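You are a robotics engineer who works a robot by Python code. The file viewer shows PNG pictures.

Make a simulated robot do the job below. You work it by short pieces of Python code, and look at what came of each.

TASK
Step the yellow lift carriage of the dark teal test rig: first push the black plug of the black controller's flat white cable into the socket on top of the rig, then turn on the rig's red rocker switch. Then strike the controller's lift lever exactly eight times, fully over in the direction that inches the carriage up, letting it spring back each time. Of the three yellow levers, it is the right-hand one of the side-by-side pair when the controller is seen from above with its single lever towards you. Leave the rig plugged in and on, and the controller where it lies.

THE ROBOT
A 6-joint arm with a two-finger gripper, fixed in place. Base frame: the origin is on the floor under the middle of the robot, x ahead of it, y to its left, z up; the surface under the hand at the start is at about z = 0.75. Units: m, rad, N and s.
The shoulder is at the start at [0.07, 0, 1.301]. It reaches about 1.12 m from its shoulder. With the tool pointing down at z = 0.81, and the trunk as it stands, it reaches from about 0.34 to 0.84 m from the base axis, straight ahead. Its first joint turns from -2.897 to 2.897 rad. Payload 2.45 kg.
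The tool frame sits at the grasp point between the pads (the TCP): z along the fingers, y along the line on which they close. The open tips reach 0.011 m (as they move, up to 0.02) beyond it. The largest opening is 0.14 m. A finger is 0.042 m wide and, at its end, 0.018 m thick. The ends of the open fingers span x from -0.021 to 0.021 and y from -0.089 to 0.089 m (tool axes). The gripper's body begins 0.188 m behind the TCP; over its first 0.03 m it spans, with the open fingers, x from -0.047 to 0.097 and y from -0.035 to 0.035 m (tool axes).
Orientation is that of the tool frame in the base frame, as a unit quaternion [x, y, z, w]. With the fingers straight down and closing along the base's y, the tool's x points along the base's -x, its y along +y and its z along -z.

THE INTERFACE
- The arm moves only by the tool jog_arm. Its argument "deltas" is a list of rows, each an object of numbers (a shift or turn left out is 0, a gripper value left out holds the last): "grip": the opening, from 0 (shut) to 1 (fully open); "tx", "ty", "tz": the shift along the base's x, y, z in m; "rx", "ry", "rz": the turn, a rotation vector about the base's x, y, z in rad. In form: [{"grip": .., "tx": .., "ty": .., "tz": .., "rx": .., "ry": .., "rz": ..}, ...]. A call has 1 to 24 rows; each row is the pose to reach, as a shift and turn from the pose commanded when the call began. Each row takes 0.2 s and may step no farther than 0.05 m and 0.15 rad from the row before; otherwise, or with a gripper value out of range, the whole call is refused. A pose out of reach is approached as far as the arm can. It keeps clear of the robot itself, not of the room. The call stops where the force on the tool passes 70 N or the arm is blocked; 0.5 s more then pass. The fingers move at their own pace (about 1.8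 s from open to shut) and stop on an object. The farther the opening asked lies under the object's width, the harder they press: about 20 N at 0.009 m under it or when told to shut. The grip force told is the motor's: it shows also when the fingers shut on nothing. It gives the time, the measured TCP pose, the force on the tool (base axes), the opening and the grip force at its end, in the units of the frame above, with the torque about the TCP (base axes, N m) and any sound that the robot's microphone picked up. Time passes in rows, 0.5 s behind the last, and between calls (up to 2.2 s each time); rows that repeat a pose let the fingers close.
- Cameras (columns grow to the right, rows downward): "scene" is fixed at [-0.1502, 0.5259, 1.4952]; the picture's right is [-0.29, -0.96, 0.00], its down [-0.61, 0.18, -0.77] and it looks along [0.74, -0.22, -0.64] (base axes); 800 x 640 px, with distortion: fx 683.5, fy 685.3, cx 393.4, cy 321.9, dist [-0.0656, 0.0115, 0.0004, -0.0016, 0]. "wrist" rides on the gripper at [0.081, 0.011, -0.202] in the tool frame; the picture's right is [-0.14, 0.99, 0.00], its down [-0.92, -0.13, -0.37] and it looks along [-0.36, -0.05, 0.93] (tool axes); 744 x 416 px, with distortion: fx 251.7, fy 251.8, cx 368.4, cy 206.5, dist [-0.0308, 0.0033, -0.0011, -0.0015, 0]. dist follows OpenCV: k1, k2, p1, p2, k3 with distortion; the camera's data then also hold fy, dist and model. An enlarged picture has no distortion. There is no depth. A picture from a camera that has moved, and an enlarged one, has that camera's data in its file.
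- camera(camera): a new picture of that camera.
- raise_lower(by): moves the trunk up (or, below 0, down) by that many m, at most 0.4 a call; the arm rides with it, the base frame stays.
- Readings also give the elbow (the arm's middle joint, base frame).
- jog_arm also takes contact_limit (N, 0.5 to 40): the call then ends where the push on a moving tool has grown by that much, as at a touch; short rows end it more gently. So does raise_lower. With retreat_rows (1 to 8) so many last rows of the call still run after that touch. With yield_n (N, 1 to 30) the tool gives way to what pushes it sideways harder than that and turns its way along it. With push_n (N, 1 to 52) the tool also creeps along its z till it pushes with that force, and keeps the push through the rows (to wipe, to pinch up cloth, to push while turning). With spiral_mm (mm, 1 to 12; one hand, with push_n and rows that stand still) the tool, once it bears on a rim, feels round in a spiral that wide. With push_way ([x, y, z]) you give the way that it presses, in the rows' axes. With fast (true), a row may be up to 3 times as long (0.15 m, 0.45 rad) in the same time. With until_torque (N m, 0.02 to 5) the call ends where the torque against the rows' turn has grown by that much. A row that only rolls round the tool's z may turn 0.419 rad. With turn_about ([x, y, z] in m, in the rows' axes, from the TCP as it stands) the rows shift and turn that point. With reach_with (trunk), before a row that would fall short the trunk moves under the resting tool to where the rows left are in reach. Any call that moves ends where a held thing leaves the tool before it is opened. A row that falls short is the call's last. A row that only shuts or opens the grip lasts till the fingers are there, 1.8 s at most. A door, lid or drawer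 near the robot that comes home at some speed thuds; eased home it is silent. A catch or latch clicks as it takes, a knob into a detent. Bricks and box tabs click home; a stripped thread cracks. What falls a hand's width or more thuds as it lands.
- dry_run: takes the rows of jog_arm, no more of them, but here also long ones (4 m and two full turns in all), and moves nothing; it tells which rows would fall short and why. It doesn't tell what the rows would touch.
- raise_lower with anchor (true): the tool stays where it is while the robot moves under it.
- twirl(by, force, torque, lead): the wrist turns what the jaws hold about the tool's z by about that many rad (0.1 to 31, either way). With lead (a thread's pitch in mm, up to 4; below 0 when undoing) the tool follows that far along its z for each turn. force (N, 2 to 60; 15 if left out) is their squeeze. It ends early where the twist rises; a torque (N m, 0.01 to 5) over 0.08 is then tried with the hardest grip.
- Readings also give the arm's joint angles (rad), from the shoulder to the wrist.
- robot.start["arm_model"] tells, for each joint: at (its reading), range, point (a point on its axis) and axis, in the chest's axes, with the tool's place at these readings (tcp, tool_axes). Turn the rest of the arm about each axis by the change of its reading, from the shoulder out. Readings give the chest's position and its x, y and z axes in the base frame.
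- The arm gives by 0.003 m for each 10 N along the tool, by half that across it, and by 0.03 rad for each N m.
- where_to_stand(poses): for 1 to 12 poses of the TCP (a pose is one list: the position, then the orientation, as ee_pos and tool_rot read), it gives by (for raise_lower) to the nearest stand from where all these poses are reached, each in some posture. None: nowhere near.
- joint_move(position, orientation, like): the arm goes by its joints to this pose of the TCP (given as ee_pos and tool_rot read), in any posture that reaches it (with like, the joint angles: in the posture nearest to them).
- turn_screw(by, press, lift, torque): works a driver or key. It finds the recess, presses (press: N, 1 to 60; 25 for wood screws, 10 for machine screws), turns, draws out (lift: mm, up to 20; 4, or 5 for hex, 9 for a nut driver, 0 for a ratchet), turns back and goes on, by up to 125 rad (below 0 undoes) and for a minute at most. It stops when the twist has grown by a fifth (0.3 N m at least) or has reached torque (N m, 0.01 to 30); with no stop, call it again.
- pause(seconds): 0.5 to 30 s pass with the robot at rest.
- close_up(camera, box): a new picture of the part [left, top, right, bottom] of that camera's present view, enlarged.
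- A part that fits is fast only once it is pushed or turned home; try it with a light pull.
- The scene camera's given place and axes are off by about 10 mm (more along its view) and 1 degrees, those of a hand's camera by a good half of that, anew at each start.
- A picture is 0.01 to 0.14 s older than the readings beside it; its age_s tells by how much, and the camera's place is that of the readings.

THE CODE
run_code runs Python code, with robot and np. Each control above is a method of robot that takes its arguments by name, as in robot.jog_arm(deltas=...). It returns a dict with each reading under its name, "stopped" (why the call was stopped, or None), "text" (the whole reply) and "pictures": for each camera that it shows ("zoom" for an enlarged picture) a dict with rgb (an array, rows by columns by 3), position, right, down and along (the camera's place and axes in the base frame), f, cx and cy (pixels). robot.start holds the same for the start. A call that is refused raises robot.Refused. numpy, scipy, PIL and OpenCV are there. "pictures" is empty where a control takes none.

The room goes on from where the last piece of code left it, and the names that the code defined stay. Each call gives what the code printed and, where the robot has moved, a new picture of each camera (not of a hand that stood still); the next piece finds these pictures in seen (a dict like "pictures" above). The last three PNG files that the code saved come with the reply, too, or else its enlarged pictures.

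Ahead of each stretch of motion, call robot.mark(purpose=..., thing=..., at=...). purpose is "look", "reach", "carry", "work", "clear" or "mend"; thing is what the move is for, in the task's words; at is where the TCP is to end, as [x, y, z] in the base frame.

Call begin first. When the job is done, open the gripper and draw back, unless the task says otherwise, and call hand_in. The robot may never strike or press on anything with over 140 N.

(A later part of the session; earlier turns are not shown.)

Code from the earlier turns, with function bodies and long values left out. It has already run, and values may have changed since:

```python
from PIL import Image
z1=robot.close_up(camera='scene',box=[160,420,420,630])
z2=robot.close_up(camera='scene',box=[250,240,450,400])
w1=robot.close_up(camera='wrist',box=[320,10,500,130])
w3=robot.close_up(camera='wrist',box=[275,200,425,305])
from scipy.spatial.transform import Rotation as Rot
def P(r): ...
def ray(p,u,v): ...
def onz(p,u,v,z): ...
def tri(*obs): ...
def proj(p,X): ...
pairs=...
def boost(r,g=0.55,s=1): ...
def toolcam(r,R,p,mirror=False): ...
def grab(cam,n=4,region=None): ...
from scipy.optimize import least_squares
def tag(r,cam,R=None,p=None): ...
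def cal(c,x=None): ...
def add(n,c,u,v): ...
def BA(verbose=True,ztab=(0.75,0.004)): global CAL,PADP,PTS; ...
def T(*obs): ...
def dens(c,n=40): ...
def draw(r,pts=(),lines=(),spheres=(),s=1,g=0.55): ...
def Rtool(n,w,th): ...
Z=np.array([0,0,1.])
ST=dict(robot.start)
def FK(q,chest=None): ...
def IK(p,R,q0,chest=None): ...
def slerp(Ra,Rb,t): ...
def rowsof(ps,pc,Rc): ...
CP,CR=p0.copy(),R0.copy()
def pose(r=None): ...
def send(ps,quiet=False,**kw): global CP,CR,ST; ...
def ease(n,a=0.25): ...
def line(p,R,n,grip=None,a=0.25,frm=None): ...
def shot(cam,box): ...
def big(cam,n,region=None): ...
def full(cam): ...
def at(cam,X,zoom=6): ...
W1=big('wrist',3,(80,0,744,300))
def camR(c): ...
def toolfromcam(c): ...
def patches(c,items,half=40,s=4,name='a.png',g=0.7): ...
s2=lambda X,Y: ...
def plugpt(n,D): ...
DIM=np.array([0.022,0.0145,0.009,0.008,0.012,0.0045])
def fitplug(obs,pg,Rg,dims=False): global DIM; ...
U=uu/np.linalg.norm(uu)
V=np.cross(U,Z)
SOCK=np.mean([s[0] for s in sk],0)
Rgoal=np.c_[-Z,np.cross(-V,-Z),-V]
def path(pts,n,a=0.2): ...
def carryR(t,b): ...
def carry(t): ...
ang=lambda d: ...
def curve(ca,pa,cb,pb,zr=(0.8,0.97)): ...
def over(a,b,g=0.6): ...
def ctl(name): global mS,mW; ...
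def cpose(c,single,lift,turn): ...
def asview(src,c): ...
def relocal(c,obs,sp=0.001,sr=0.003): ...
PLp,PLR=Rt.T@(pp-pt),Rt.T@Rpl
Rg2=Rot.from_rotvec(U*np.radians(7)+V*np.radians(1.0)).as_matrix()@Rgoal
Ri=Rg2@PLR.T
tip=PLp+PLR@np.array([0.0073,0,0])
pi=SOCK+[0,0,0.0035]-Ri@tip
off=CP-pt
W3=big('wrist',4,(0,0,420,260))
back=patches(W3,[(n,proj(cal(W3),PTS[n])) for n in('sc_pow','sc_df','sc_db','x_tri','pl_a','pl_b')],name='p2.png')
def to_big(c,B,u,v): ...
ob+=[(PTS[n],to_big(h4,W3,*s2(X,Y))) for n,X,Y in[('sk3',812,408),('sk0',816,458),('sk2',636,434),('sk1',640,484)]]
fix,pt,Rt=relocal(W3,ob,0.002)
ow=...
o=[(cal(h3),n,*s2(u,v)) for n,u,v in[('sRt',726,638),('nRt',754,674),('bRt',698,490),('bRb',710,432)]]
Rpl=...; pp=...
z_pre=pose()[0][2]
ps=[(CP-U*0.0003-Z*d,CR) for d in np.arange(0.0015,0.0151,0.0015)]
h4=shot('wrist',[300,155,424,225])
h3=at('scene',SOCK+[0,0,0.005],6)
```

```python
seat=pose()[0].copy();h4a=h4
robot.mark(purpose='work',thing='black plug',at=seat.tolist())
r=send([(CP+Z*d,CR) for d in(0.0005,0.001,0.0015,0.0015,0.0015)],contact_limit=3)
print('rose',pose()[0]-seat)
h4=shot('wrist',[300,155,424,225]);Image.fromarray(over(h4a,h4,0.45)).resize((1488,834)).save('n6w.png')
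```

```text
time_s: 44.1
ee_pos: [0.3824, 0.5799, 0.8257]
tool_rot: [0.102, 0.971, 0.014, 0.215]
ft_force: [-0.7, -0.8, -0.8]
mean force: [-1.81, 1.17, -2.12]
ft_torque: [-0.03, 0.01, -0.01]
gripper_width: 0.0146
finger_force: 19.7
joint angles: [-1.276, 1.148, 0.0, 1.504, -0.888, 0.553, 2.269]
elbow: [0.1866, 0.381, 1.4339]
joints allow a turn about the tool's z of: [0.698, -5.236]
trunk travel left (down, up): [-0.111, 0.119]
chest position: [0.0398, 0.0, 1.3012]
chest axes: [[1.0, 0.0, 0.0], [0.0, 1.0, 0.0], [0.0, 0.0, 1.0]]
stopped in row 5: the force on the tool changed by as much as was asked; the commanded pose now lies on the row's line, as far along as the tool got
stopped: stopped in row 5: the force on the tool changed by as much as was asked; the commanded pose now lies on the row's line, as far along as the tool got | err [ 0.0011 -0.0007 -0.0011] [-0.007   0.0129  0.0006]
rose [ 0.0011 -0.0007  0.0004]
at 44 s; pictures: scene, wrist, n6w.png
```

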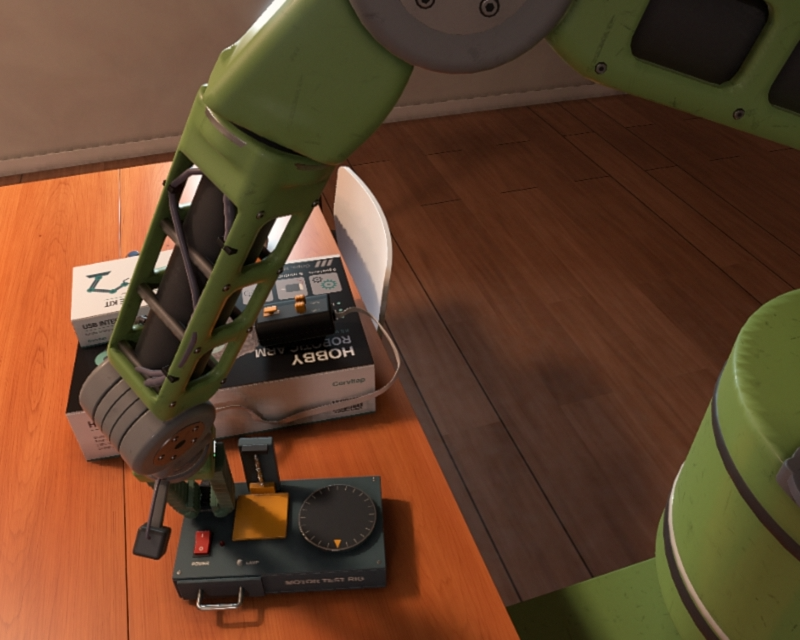

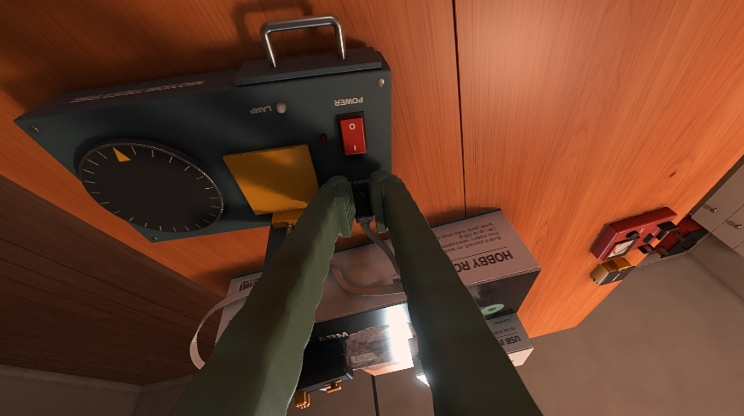

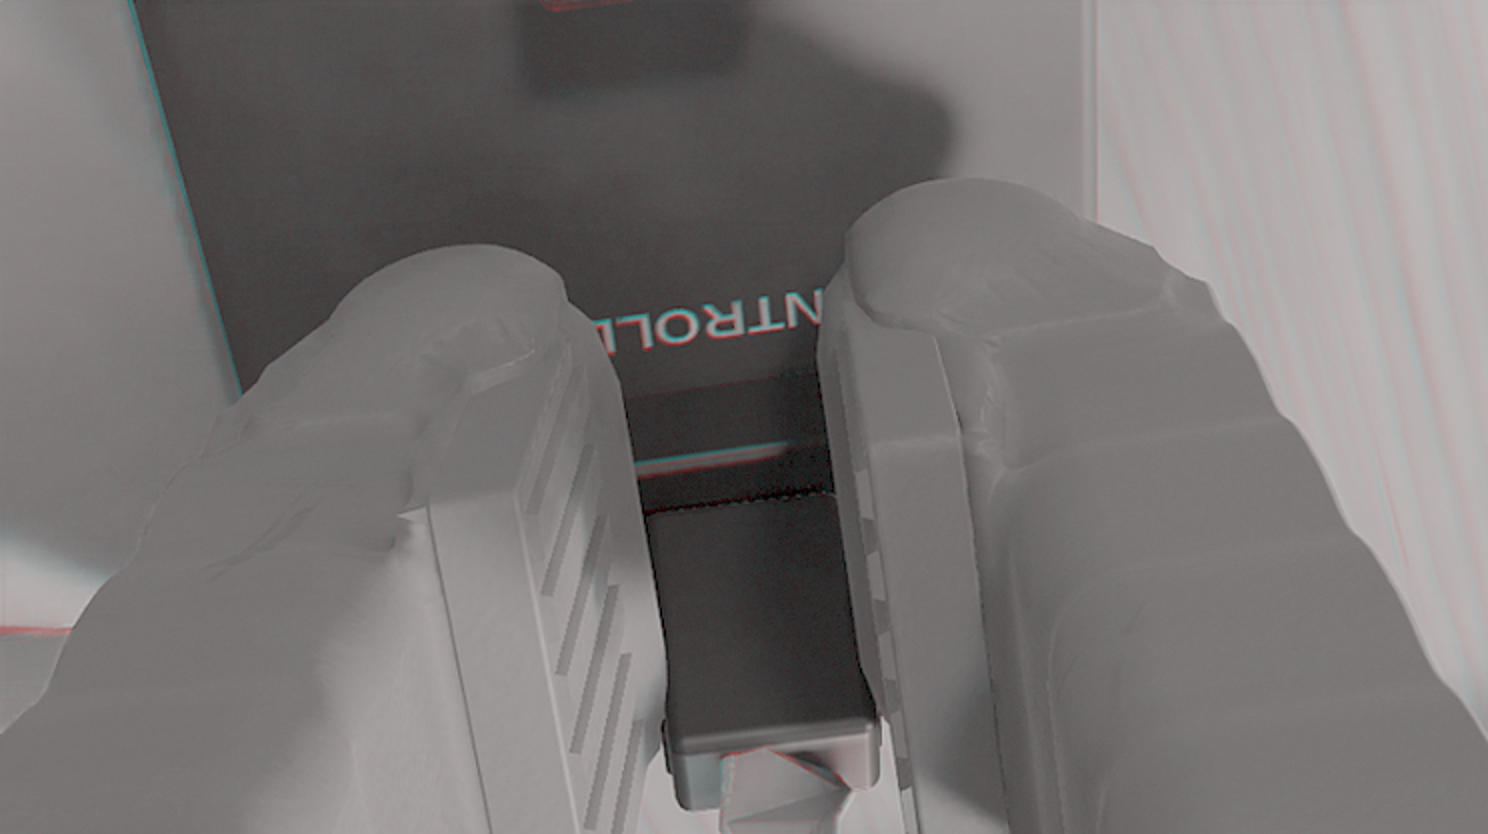

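```python
sw_s=at('scene',[0.335,0.593,0.806],12);sw_w=at('wrist',[0.335,0.593,0.806],6)
Image.fromarray(draw(sw_s,g=0.7)).save('n7s.png');Image.fromarray(draw(sw_w,s=2,g=0.7)).save('n7w.png')
for k in('sw I','sw O'): X=T(*pairs[k])[0];print(k,X,(X-SOCK)@U,(X-SOCK)@V)
for a,b in[((120,339),(550,219)),((162,336),(521,216)),((113,404),(559,163)),((156,402),(528,159))]:
    X=T((z1,*a),(w1,*b));print(X,(X[0]-SOCK)@U,(X[0]-SOCK)@V)
```

```text
sw I [0.3419 0.5913 0.8077] -5.3532920499115484e-05 -0.05648550254371584
sw O [0.3271 0.5948 0.8043] -9.541109941701001e-05 -0.07174045940012082
(array([0.3492, 0.5981, 0.8078]), array([0.0001, 0.0001])) 0.008308240691615471 -0.05103848844177818
(array([0.3457, 0.5828, 0.808 ]), array([0.0006, 0.0006])) -0.007368566551478115 -0.05078000328014582
(array([0.3241, 0.6038, 0.8036]), array([0.0002, 0.0002])) 0.007888374075863578 -0.07670933961301854
(array([0.3202, 0.5882, 0.8034]), array([0.0003, 0.0003])) -0.00818506643628581 -0.07680472108995107
at 44 s; pictures: n7s.png, n7w.png
```

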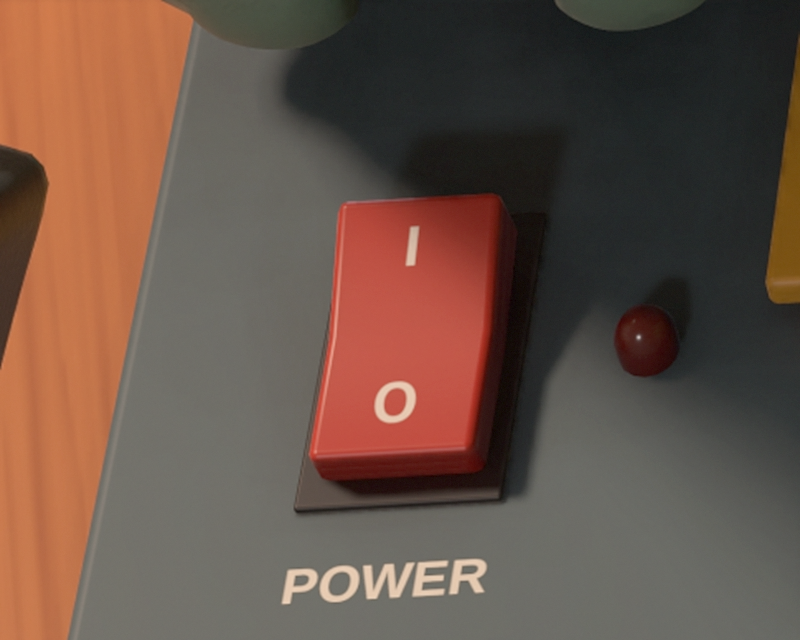

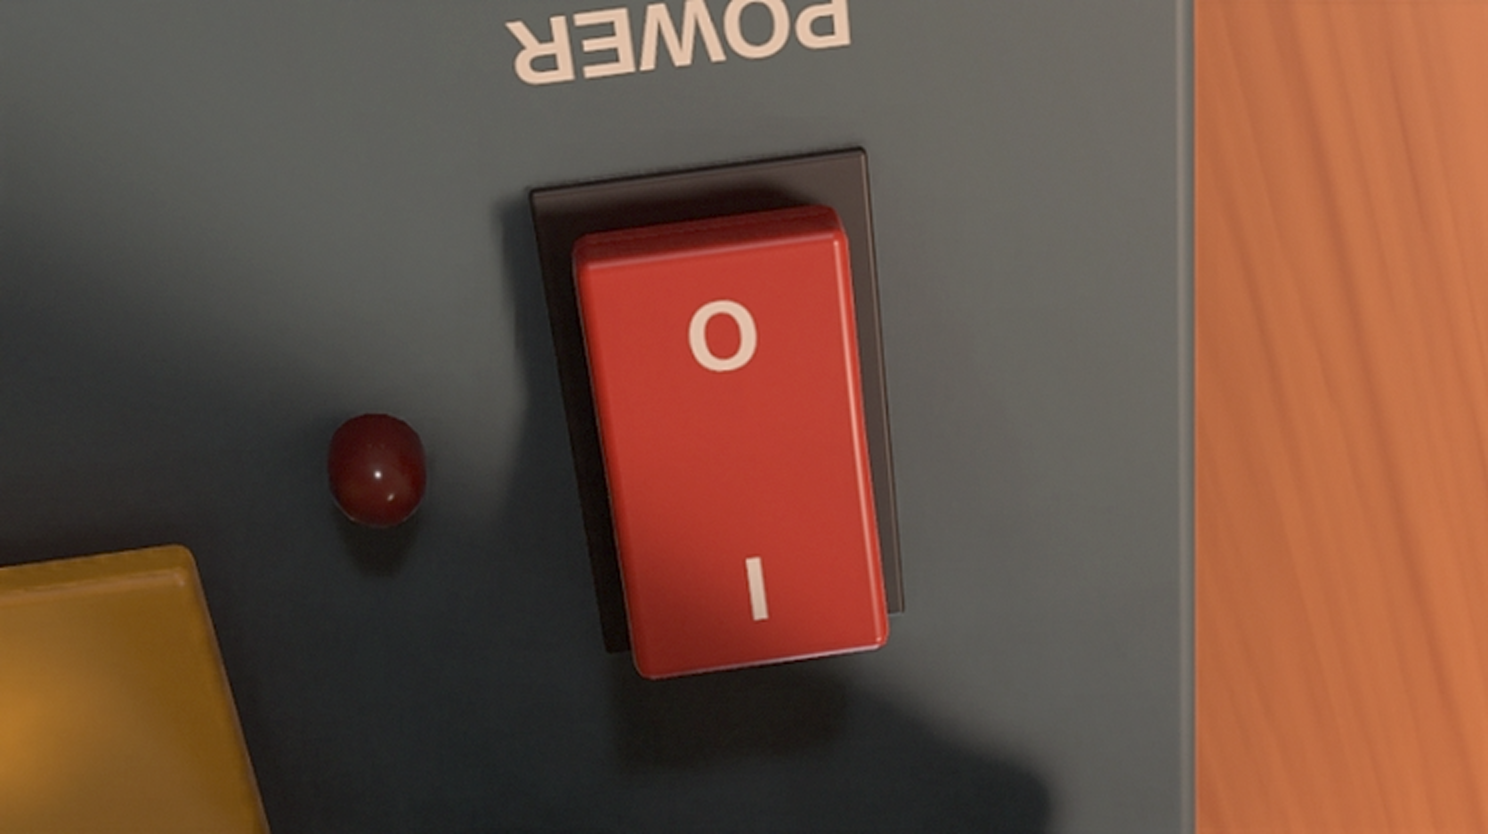

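```python
Rs_=Rtool(-Z,-V,np.radians(68))
SW=SOCK-V*0.0475;SW[2]=0.8305
off=np.array([-0.001,-0.0008,0.0028])
robot.mark(purpose='clear',thing='black plug',at=(CP-V*0.025+Z*0.016).tolist())
r=send([(CP,CR,0.165)],quiet=True);print(r['gripper_width'],r['ft_force'],r.get('heard'))
pts,ts=path([CP,CP-V*0.010+Z*0.009,CP-V*0.024+Z*0.016,SW+off+Z*0.007],8,0.3)
ps=[(p,slerp(CR,Rs_,np.clip((t-0.35)/0.65,0,1)),0.165 if t<0.75 else 0.0) for p,t in zip(pts,ts)]
robot.mark(purpose='reach',thing='red rocker switch',at=SW.tolist())
r=send(ps)
h4=shot('wrist',[300,150,424,220]);h3=at('scene',SOCK+[-0.02,0,0.005],5)
Image.fromarray(draw(h4,s=2)).save('n8w.png');Image.fromarray(draw(h3,s=2)).save('n8s.png')
```

```text
0.0223 [-0.1, 0.5, -0.1] None
time_s: 46.8
ee_pos: [0.3507, 0.5901, 0.8404]
tool_rot: [0.117, 0.975, -0.021, 0.19]
ft_force: [-0.6, 0.2, -0.2]
ft_torque: [-0.02, 0.01, 0.04]
gripper_width: 0.0001
finger_force: 19.0
joint angles: [-1.312, 1.141, 0.0, 1.426, -0.651, 0.668, 2.086]
elbow: [0.171, 0.3816, 1.4402]
joints allow a turn about the tool's z of: [0.873, -5.061]
trunk travel left (down, up): [-0.111, 0.119]
chest position: [0.0398, 0.0002, 1.3012]
chest axes: [[1.0, 0.0, 0.0], [0.0, 1.0, -0.0002], [0.0, 0.0002, 1.0]]
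stopped: None | err [0.0011 0.0017 0.0001] [ 0.0033 -0.0013  0.0019]
at 47 s; pictures: scene, wrist, n8w.png, n8s.png
```

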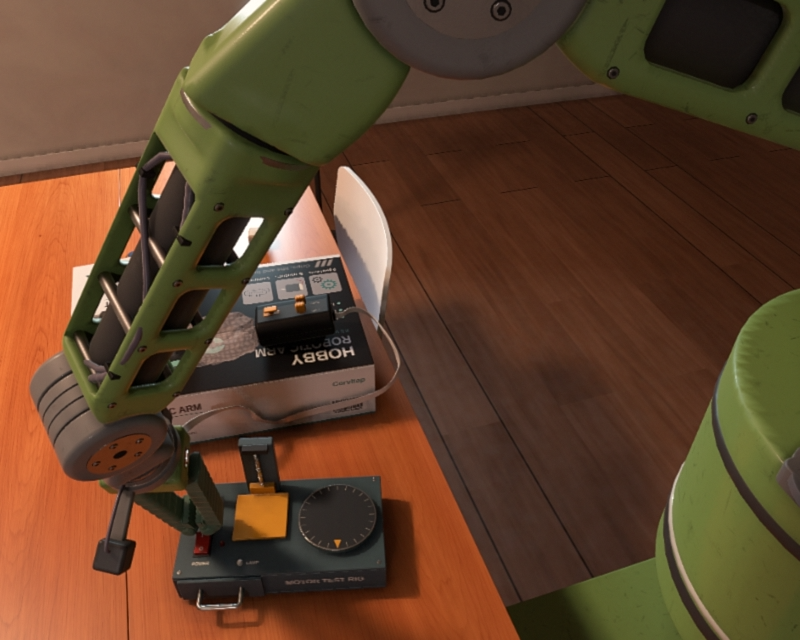

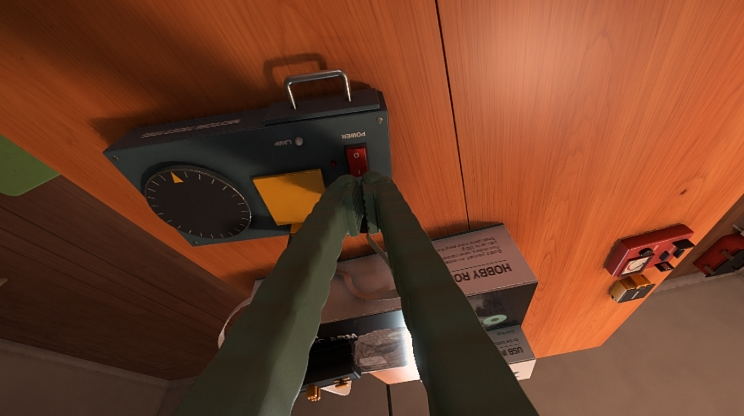

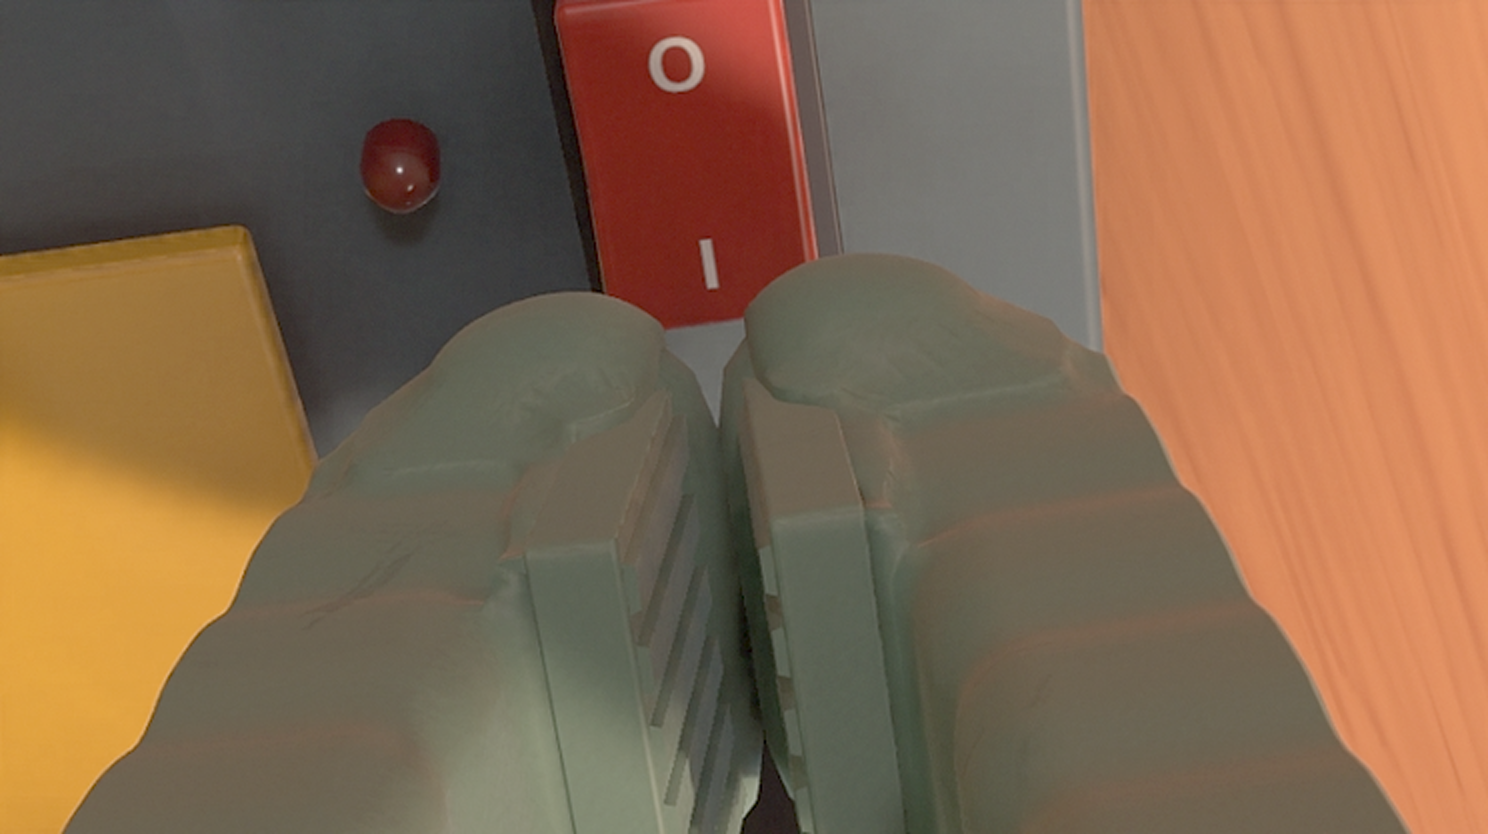

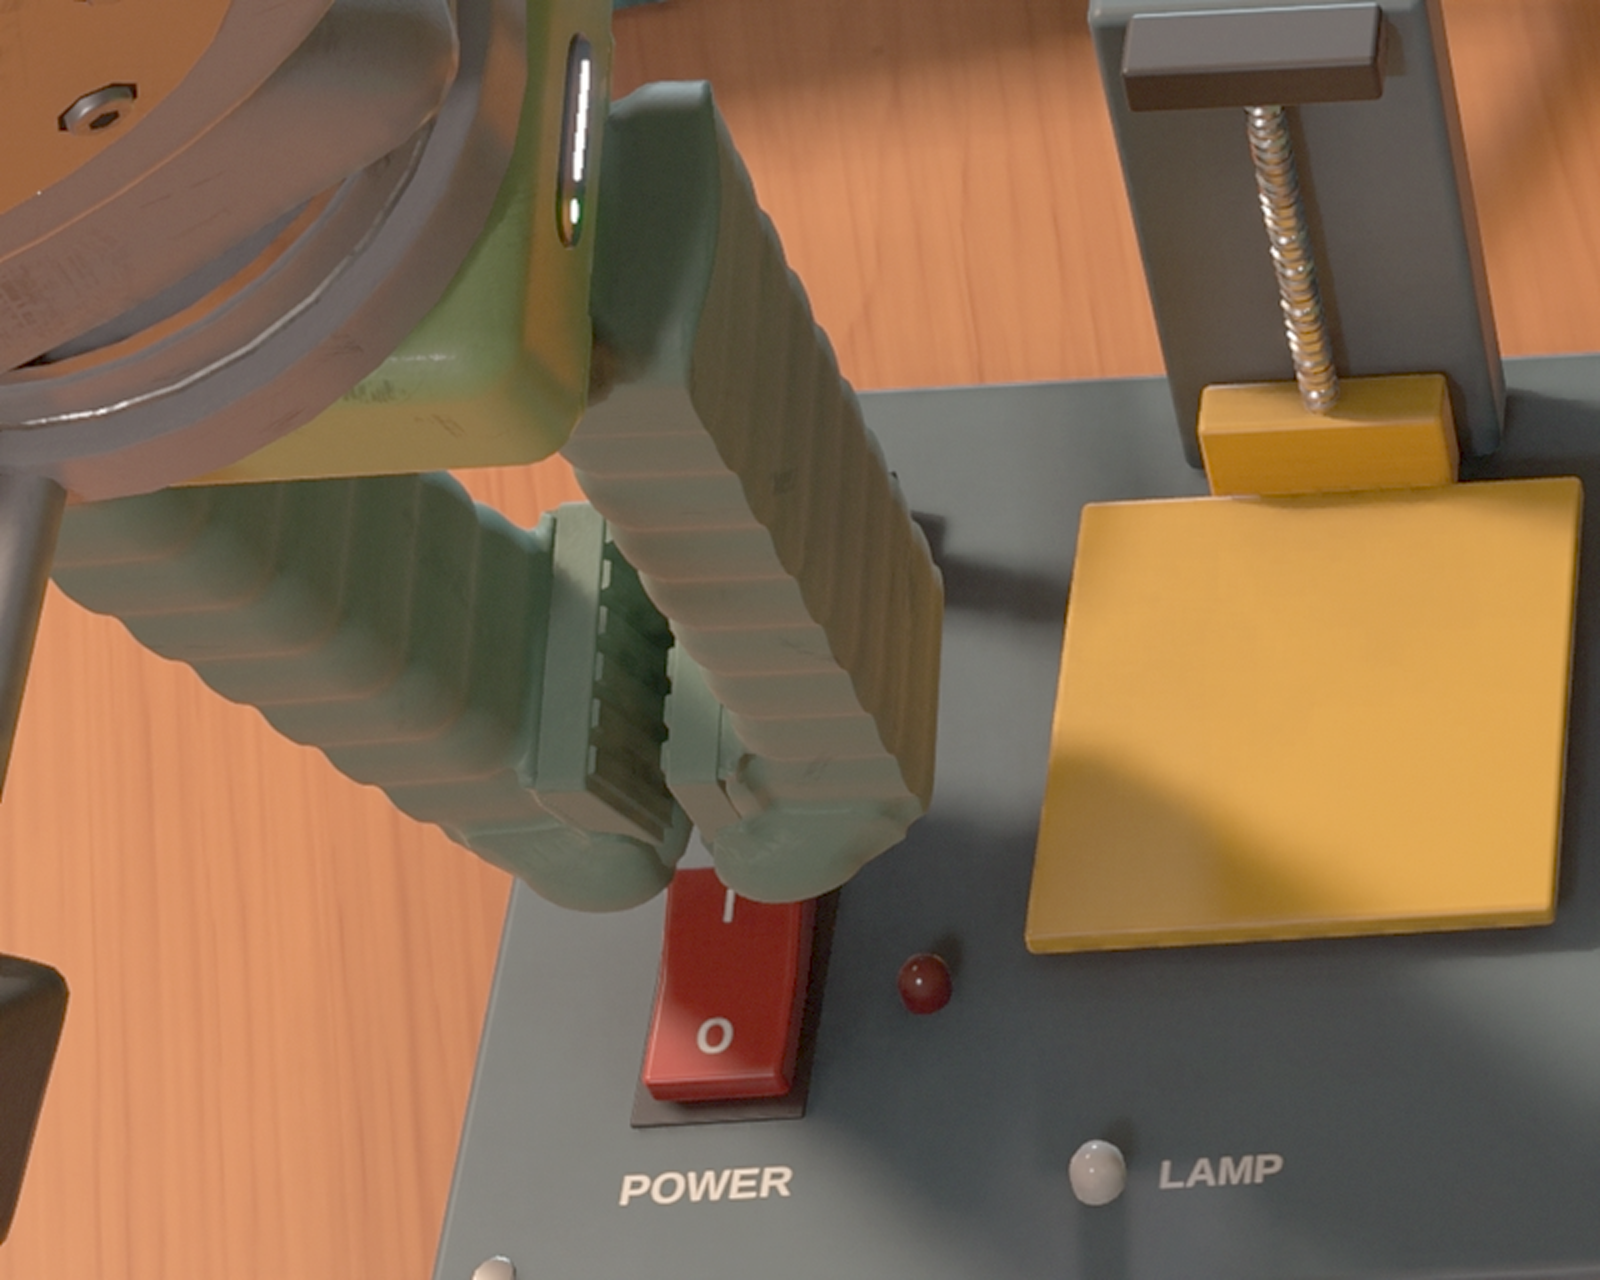

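```python
h5=shot('wrist',[305,195,429,265])
pl=[SOCK+Rgoal@plugpt(n,DIM)+Z*0.003 for n in('bLt','bRt','bLb','bRb')]
Image.fromarray(draw(h5,pts=pl,s=2)).save('n9w.png')
```

```text
at 47 s; pictures: n9w.png
```

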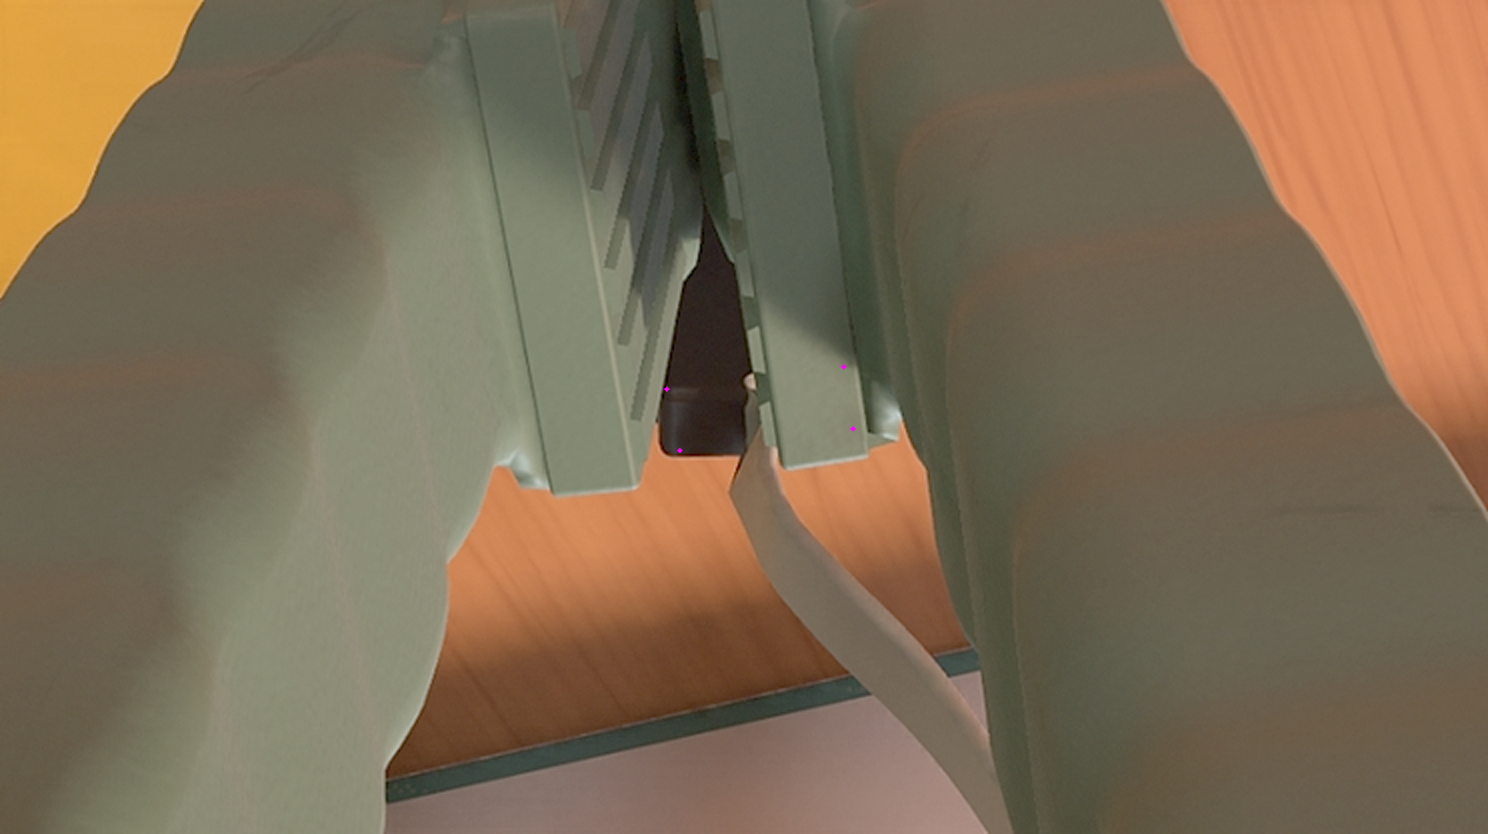

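```python
robot.mark(purpose='work',thing='red rocker switch',at=(SW-Z*0.002).tolist())
b=CP-U*0.0015-V*0.001
ps=[(b-Z*d,CR) for d in(0.004,0.007,0.009,0.011,0.013,0.015,0.017)]+[(b-Z*0.008,CR),(b+Z*0.002,CR)]
r=send(ps,contact_limit=9,retreat_rows=2)
h4=shot('wrist',[295,125,419,195]);h3=at('scene',SOCK+[-0.04,0,0.005],5)
Image.fromarray(draw(h4,s=1,g=0.8)).save('n10w.png');Image.fromarray(draw(h3,s=1,g=0.8)).save('n10s.png')
```

```text
time_s: 49.5
ee_pos: [0.3499, 0.5878, 0.8366]
tool_rot: [0.116, 0.975, -0.021, 0.19]
ft_force: [0.7, 0.4, -0.3]
ft_torque: [-0.01, 0.02, -0.01]
gripper_width: 0.0001
finger_force: 18.6
joint angles: [-1.314, 1.145, 0.0, 1.431, -0.656, 0.66, 2.094]
elbow: [0.1718, 0.3824, 1.4376]
joints allow a turn about the tool's z of: [0.873, -5.061]
a touch in row 8; it went on from row 9
trunk travel left (down, up): [-0.111, 0.119]
chest position: [0.04, 0.0002, 1.3012]
chest axes: [[1.0, 0.0, -0.0002], [0.0, 1.0, -0.0002], [0.0002, 0.0002, 1.0]]
heard: click
stopped: None | err [ 0.0016  0.0007 -0.0057] [ 0.0029 -0.0013  0.0038]
at 49 s; pictures: scene, wrist, n10w.png, n10s.png
```

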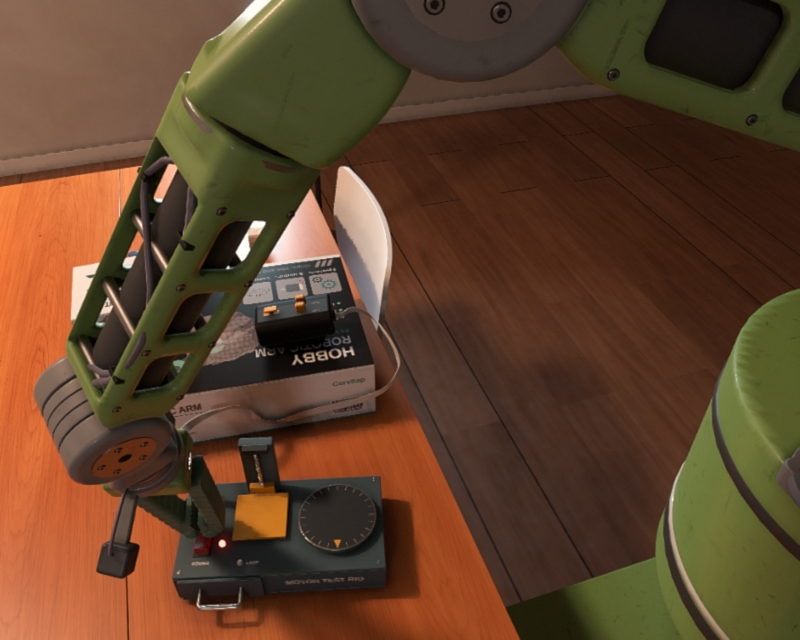

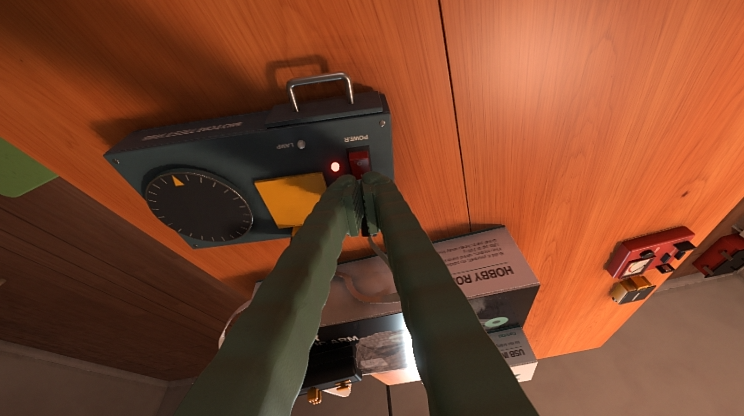

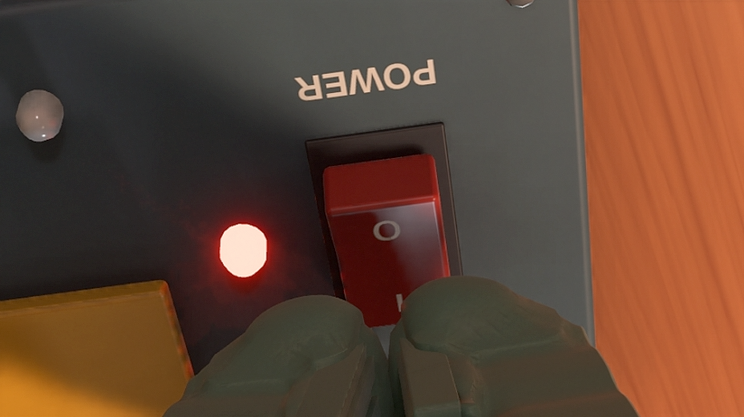

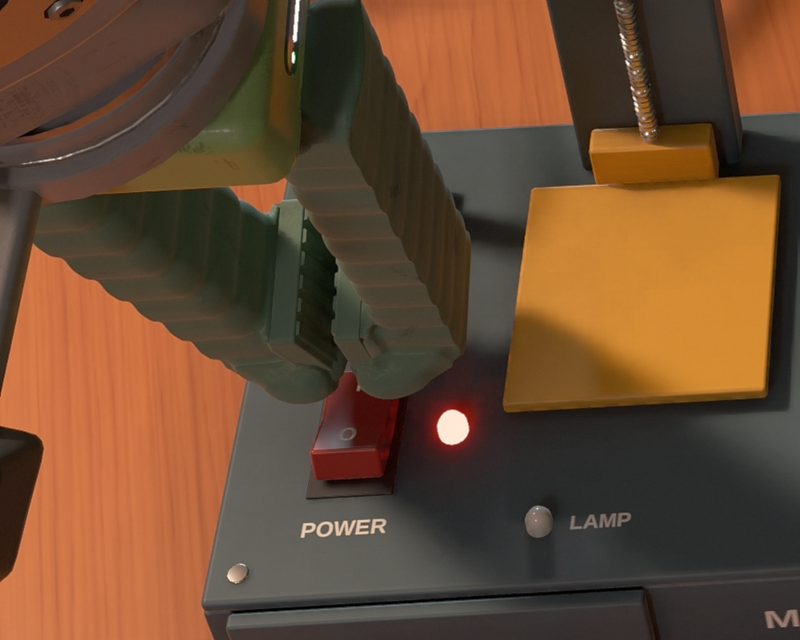

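```python
def send(ps,quiet=False,**kw):
    global CP,CR,ST
    r=robot.jog_arm(deltas=rowsof(ps,CP,CR),**kw);ST=r
    if r['stopped'] or 'a touch' in r['text'] or 'push_n' in kw or 'yield_n' in kw: CP,CR=pose(r)
    else: CP,CR=ps[-1][0].copy(),ps[-1][1].copy()
    if not quiet: print(r['text']);print('stopped:',r['stopped'],'| err',pose(r)[0]-ps[-1][0],Rot.from_matrix(pose(r)[1]@ps[-1][1].T).as_rotvec())
    return r
CP,CR=pose()
c1=shot('scene',[245,272,355,360])
Image.fromarray(boost(c1,0.5,2)).save('q1.png');Image.fromarray(boost(asview(P(z2),c1),0.5,2)).save('q0.png')
```

```text
at 49 s; pictures: q1.png, q0.png
```

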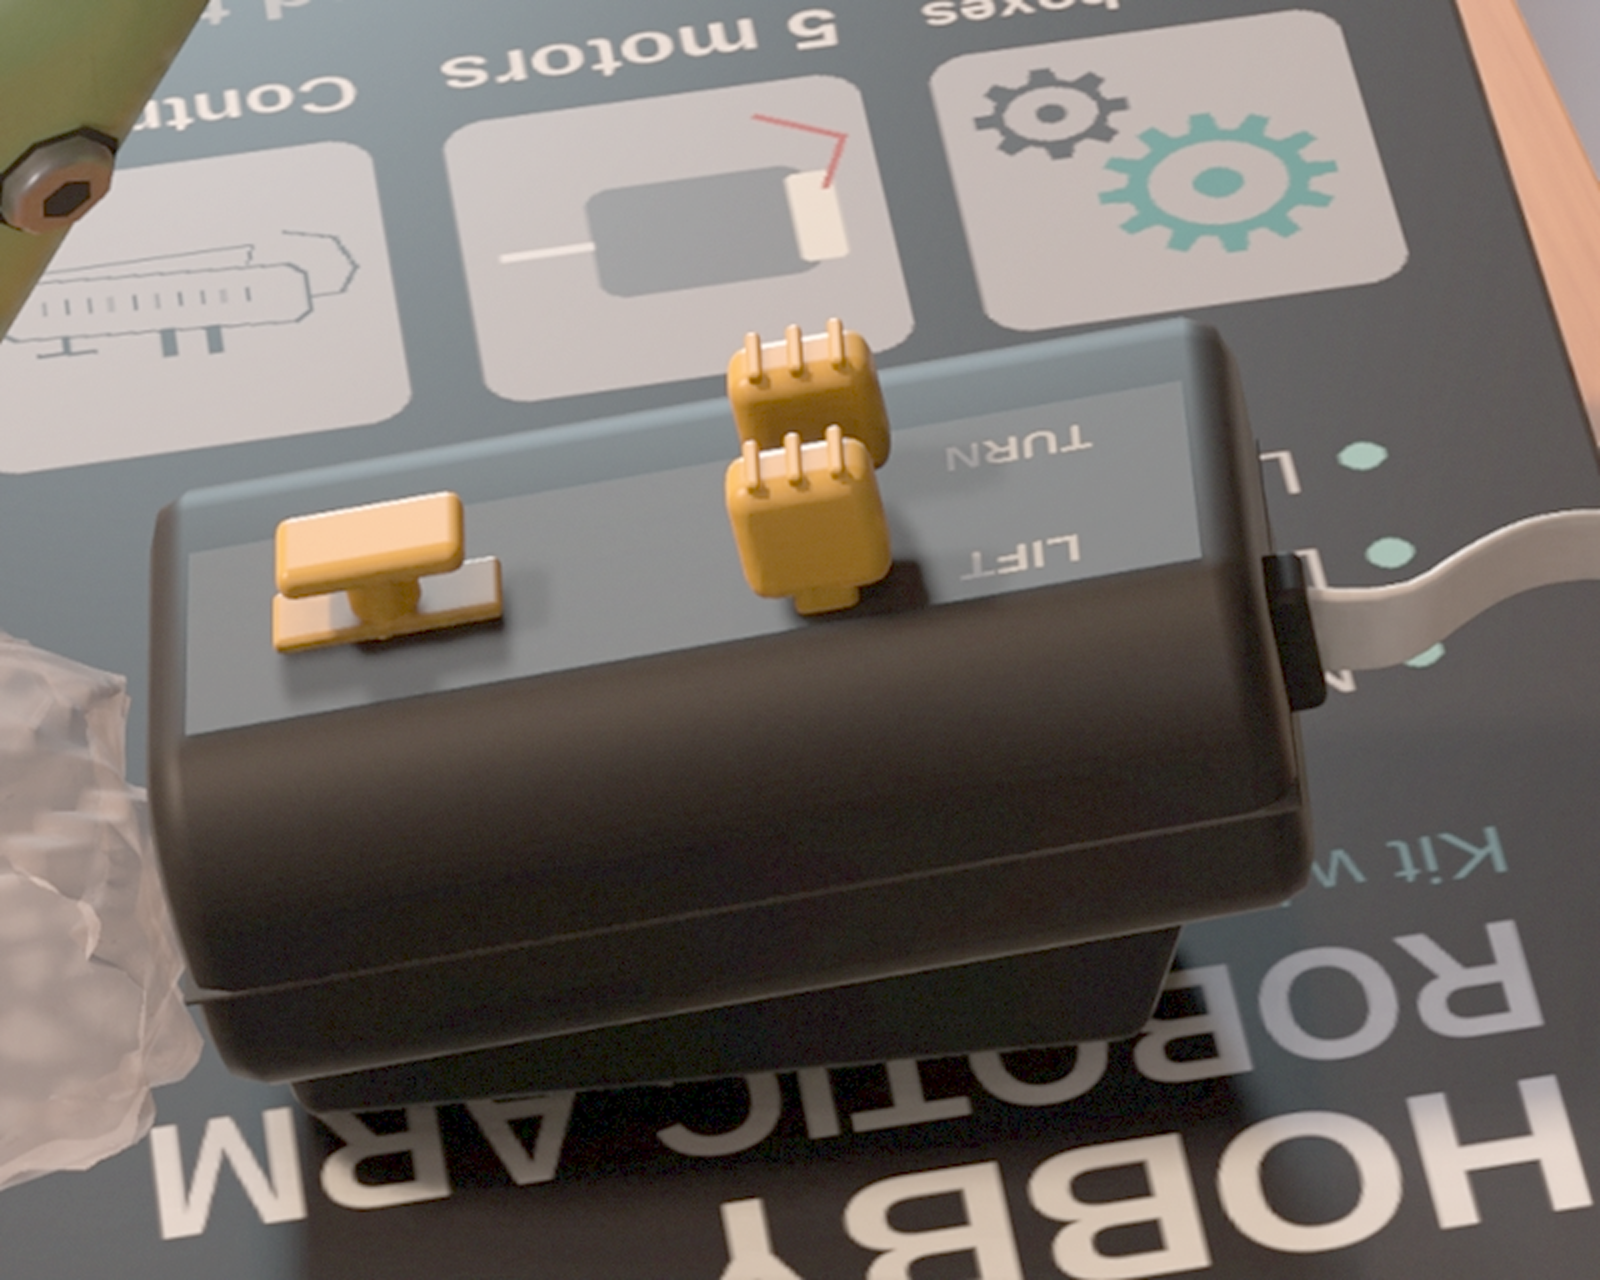

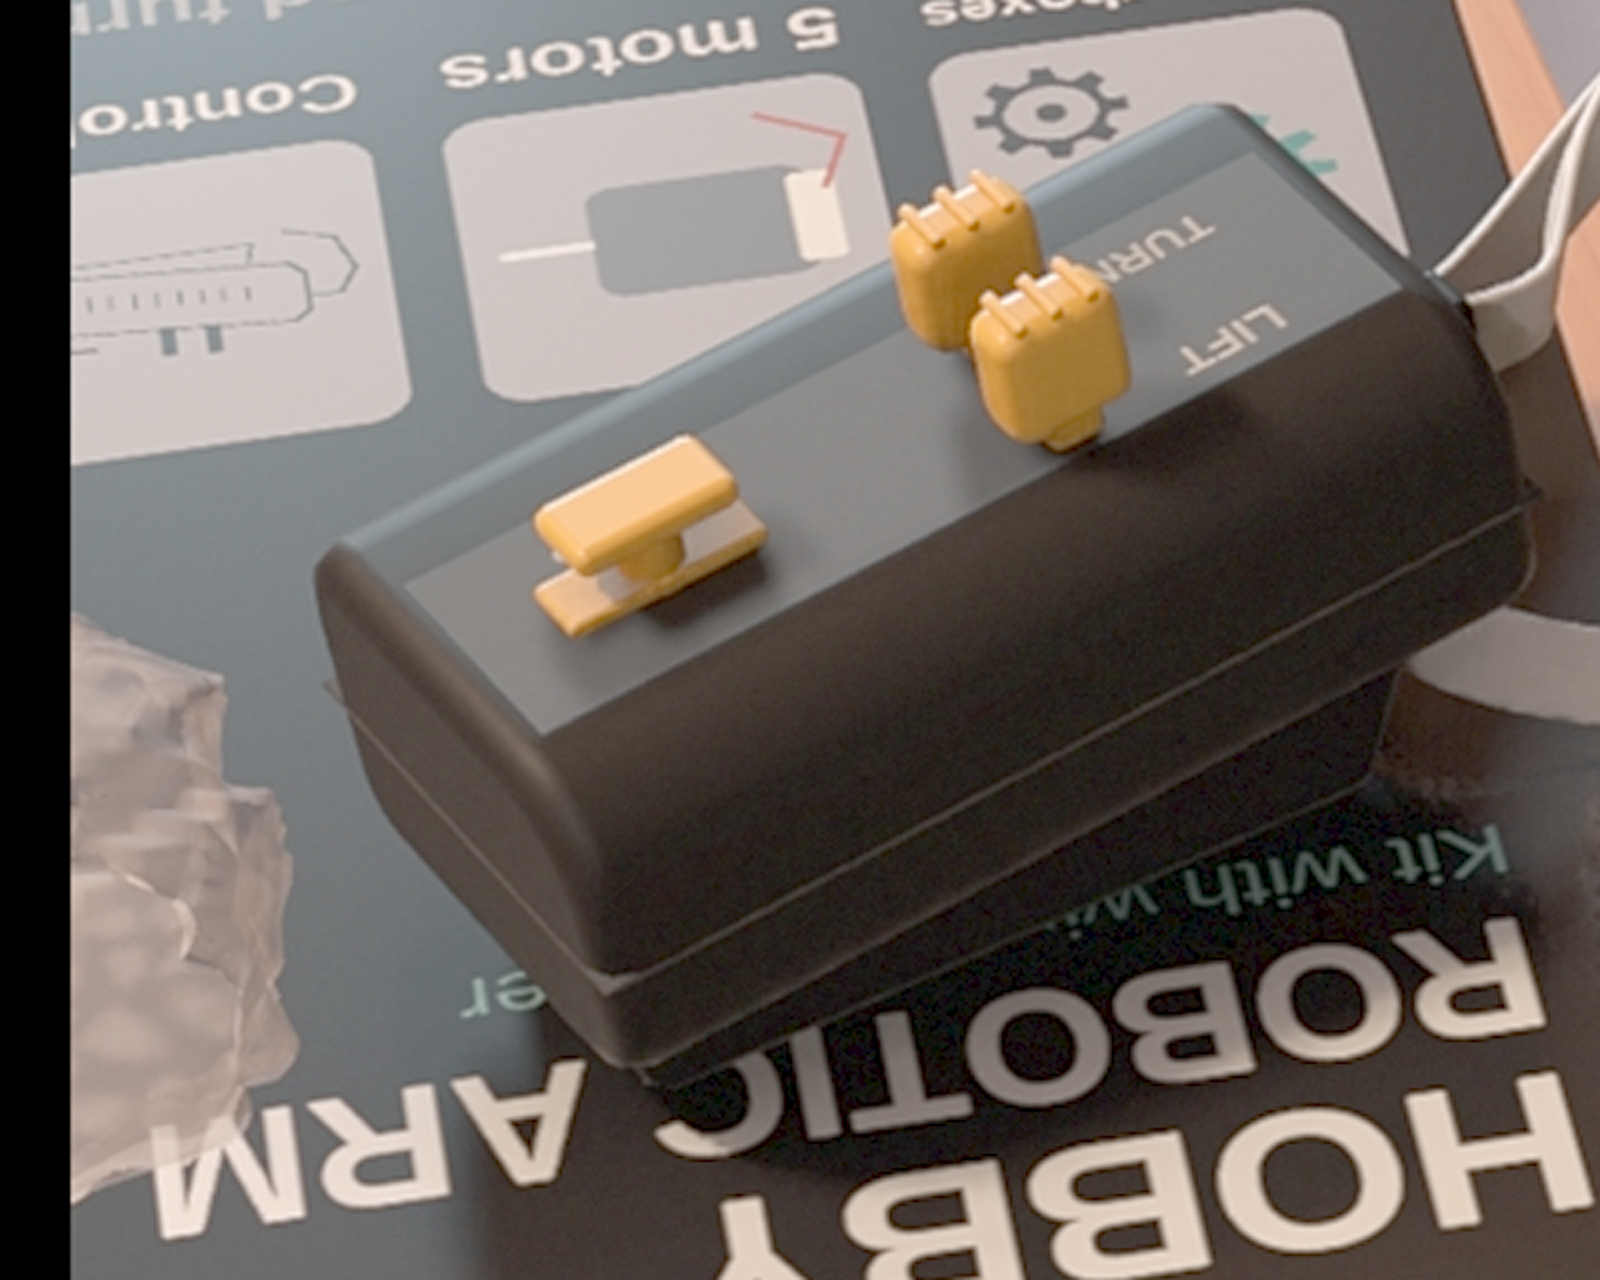

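```python
def cframe(x):
    S=np.array([np.cos(x[2]),np.sin(x[2]),0]);return np.array([x[0],x[1],0]),S,np.cross(Z,S)
def cpts(m):
    hl,hw,zA,zC,ls,lt,lz,s1,s0,sw,z1_,z0_=m
    return dict(A=(hl,-hw,zA),B=(hl,hw,zA),C=(-hl,-hw,zC),D=(-hl,hw,zC),L=(ls,-lt,lz),T=(ls,lt,lz),E=(s1,-sw,z1_),F=(s1,sw,z1_),G=(s0,-sw,z0_),H=(s0,sw,z0_))
def cw(x,p): o,S,Tt=cframe(x);return o+S*p[0]+Tt*p[1]+Z*p[2]
cc=cal(c1);cW=cal(W1)
o0=[(cc,n,*s2(u,v)) for n,u,v in[('A',1402,289),('B',1252,152),('C',543,737),('D',403,584),('L',1039,292),('T',958,204),('G',607,994),('E',1546,496),('H',322,684)]]
o0+=[(cW,n,u,v) for n,u,v in[('A',1638.5,173.6),('B',1750,133.6),('C',1292.4,76.1),('L',1533.7,32.5),('T',1606,11),('G',1223.7,171),('E',1544.4,314.4),('F',1767.5,235)]]
o0+=[(cal(w3),n,u,v) for n,u,v in[('L',424,205),('T',440,238)]]
o1=[(cc,n,*s2(u,v)) for n,u,v in[('A',1201,557),('B',1182,381),('C',186,737),('D',189,552),('L',794,456),('T',795,348),('G',187,1001),('E',1301,808)]]
def cres(x,m,ob):
    M=cpts(m);r=[]
    for c,n,u,v in ob:
        X=cw(x,M[n]);r.append((proj(c,X)-(u,v))/c['f']*((X-c['position'])@c['along'])*1000)
    return np.concatenate(r)
s=least_squares(lambda x:np.r_[cres(x[:3],x[6:],o0),cres(x[3:6],x[6:],o1)],[0.62,0.40,-1.23,0.61,0.42,-1.79,0.049,0.014,0.905,0.896,0.01,0.009,0.923,0.056,-0.05,0.027,0.88,0.87],x_scale=0.001)
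X0c,X1c,CM=s.x[:3],s.x[3:6],s.x[6:]
print(np.sqrt((s.fun**2).mean()),X0c,X1c,np.degrees([X0c[2],X1c[2]]));print({k:np.round(v,4) for k,v in cpts(CM).items()})
cab=shot('scene',[170,290,420,490]);Image.fromarray(boost(cab,0.6,2)).save('q2.png')
```

```text
0.7281622450012564 [ 0.6215  0.3986 -1.2571] [ 0.6084  0.4229 -1.7438] [-72.0248 -99.915 ]
{'A': array([ 0.0494, -0.0142,  0.9068]), 'B': array([0.0494, 0.0142, 0.9068]), 'C': array([-0.0494, -0.0142,  0.8953]), 'D': array([-0.0494,  0.0142,  0.8953]), 'L': array([ 0.0114, -0.009 ,  0.9186]), 'T': array([0.0114, 0.009 , 0.9186]), 'E': array([ 0.0574, -0.0292,  0.8866]), 'F': array([0.0574, 0.0292, 0.8866]), 'G': array([-0.0522, -0.0292,  0.8742]), 'H': array([-0.0522,  0.0292,  0.8742])}
at 49 s; pictures: q2.png
```

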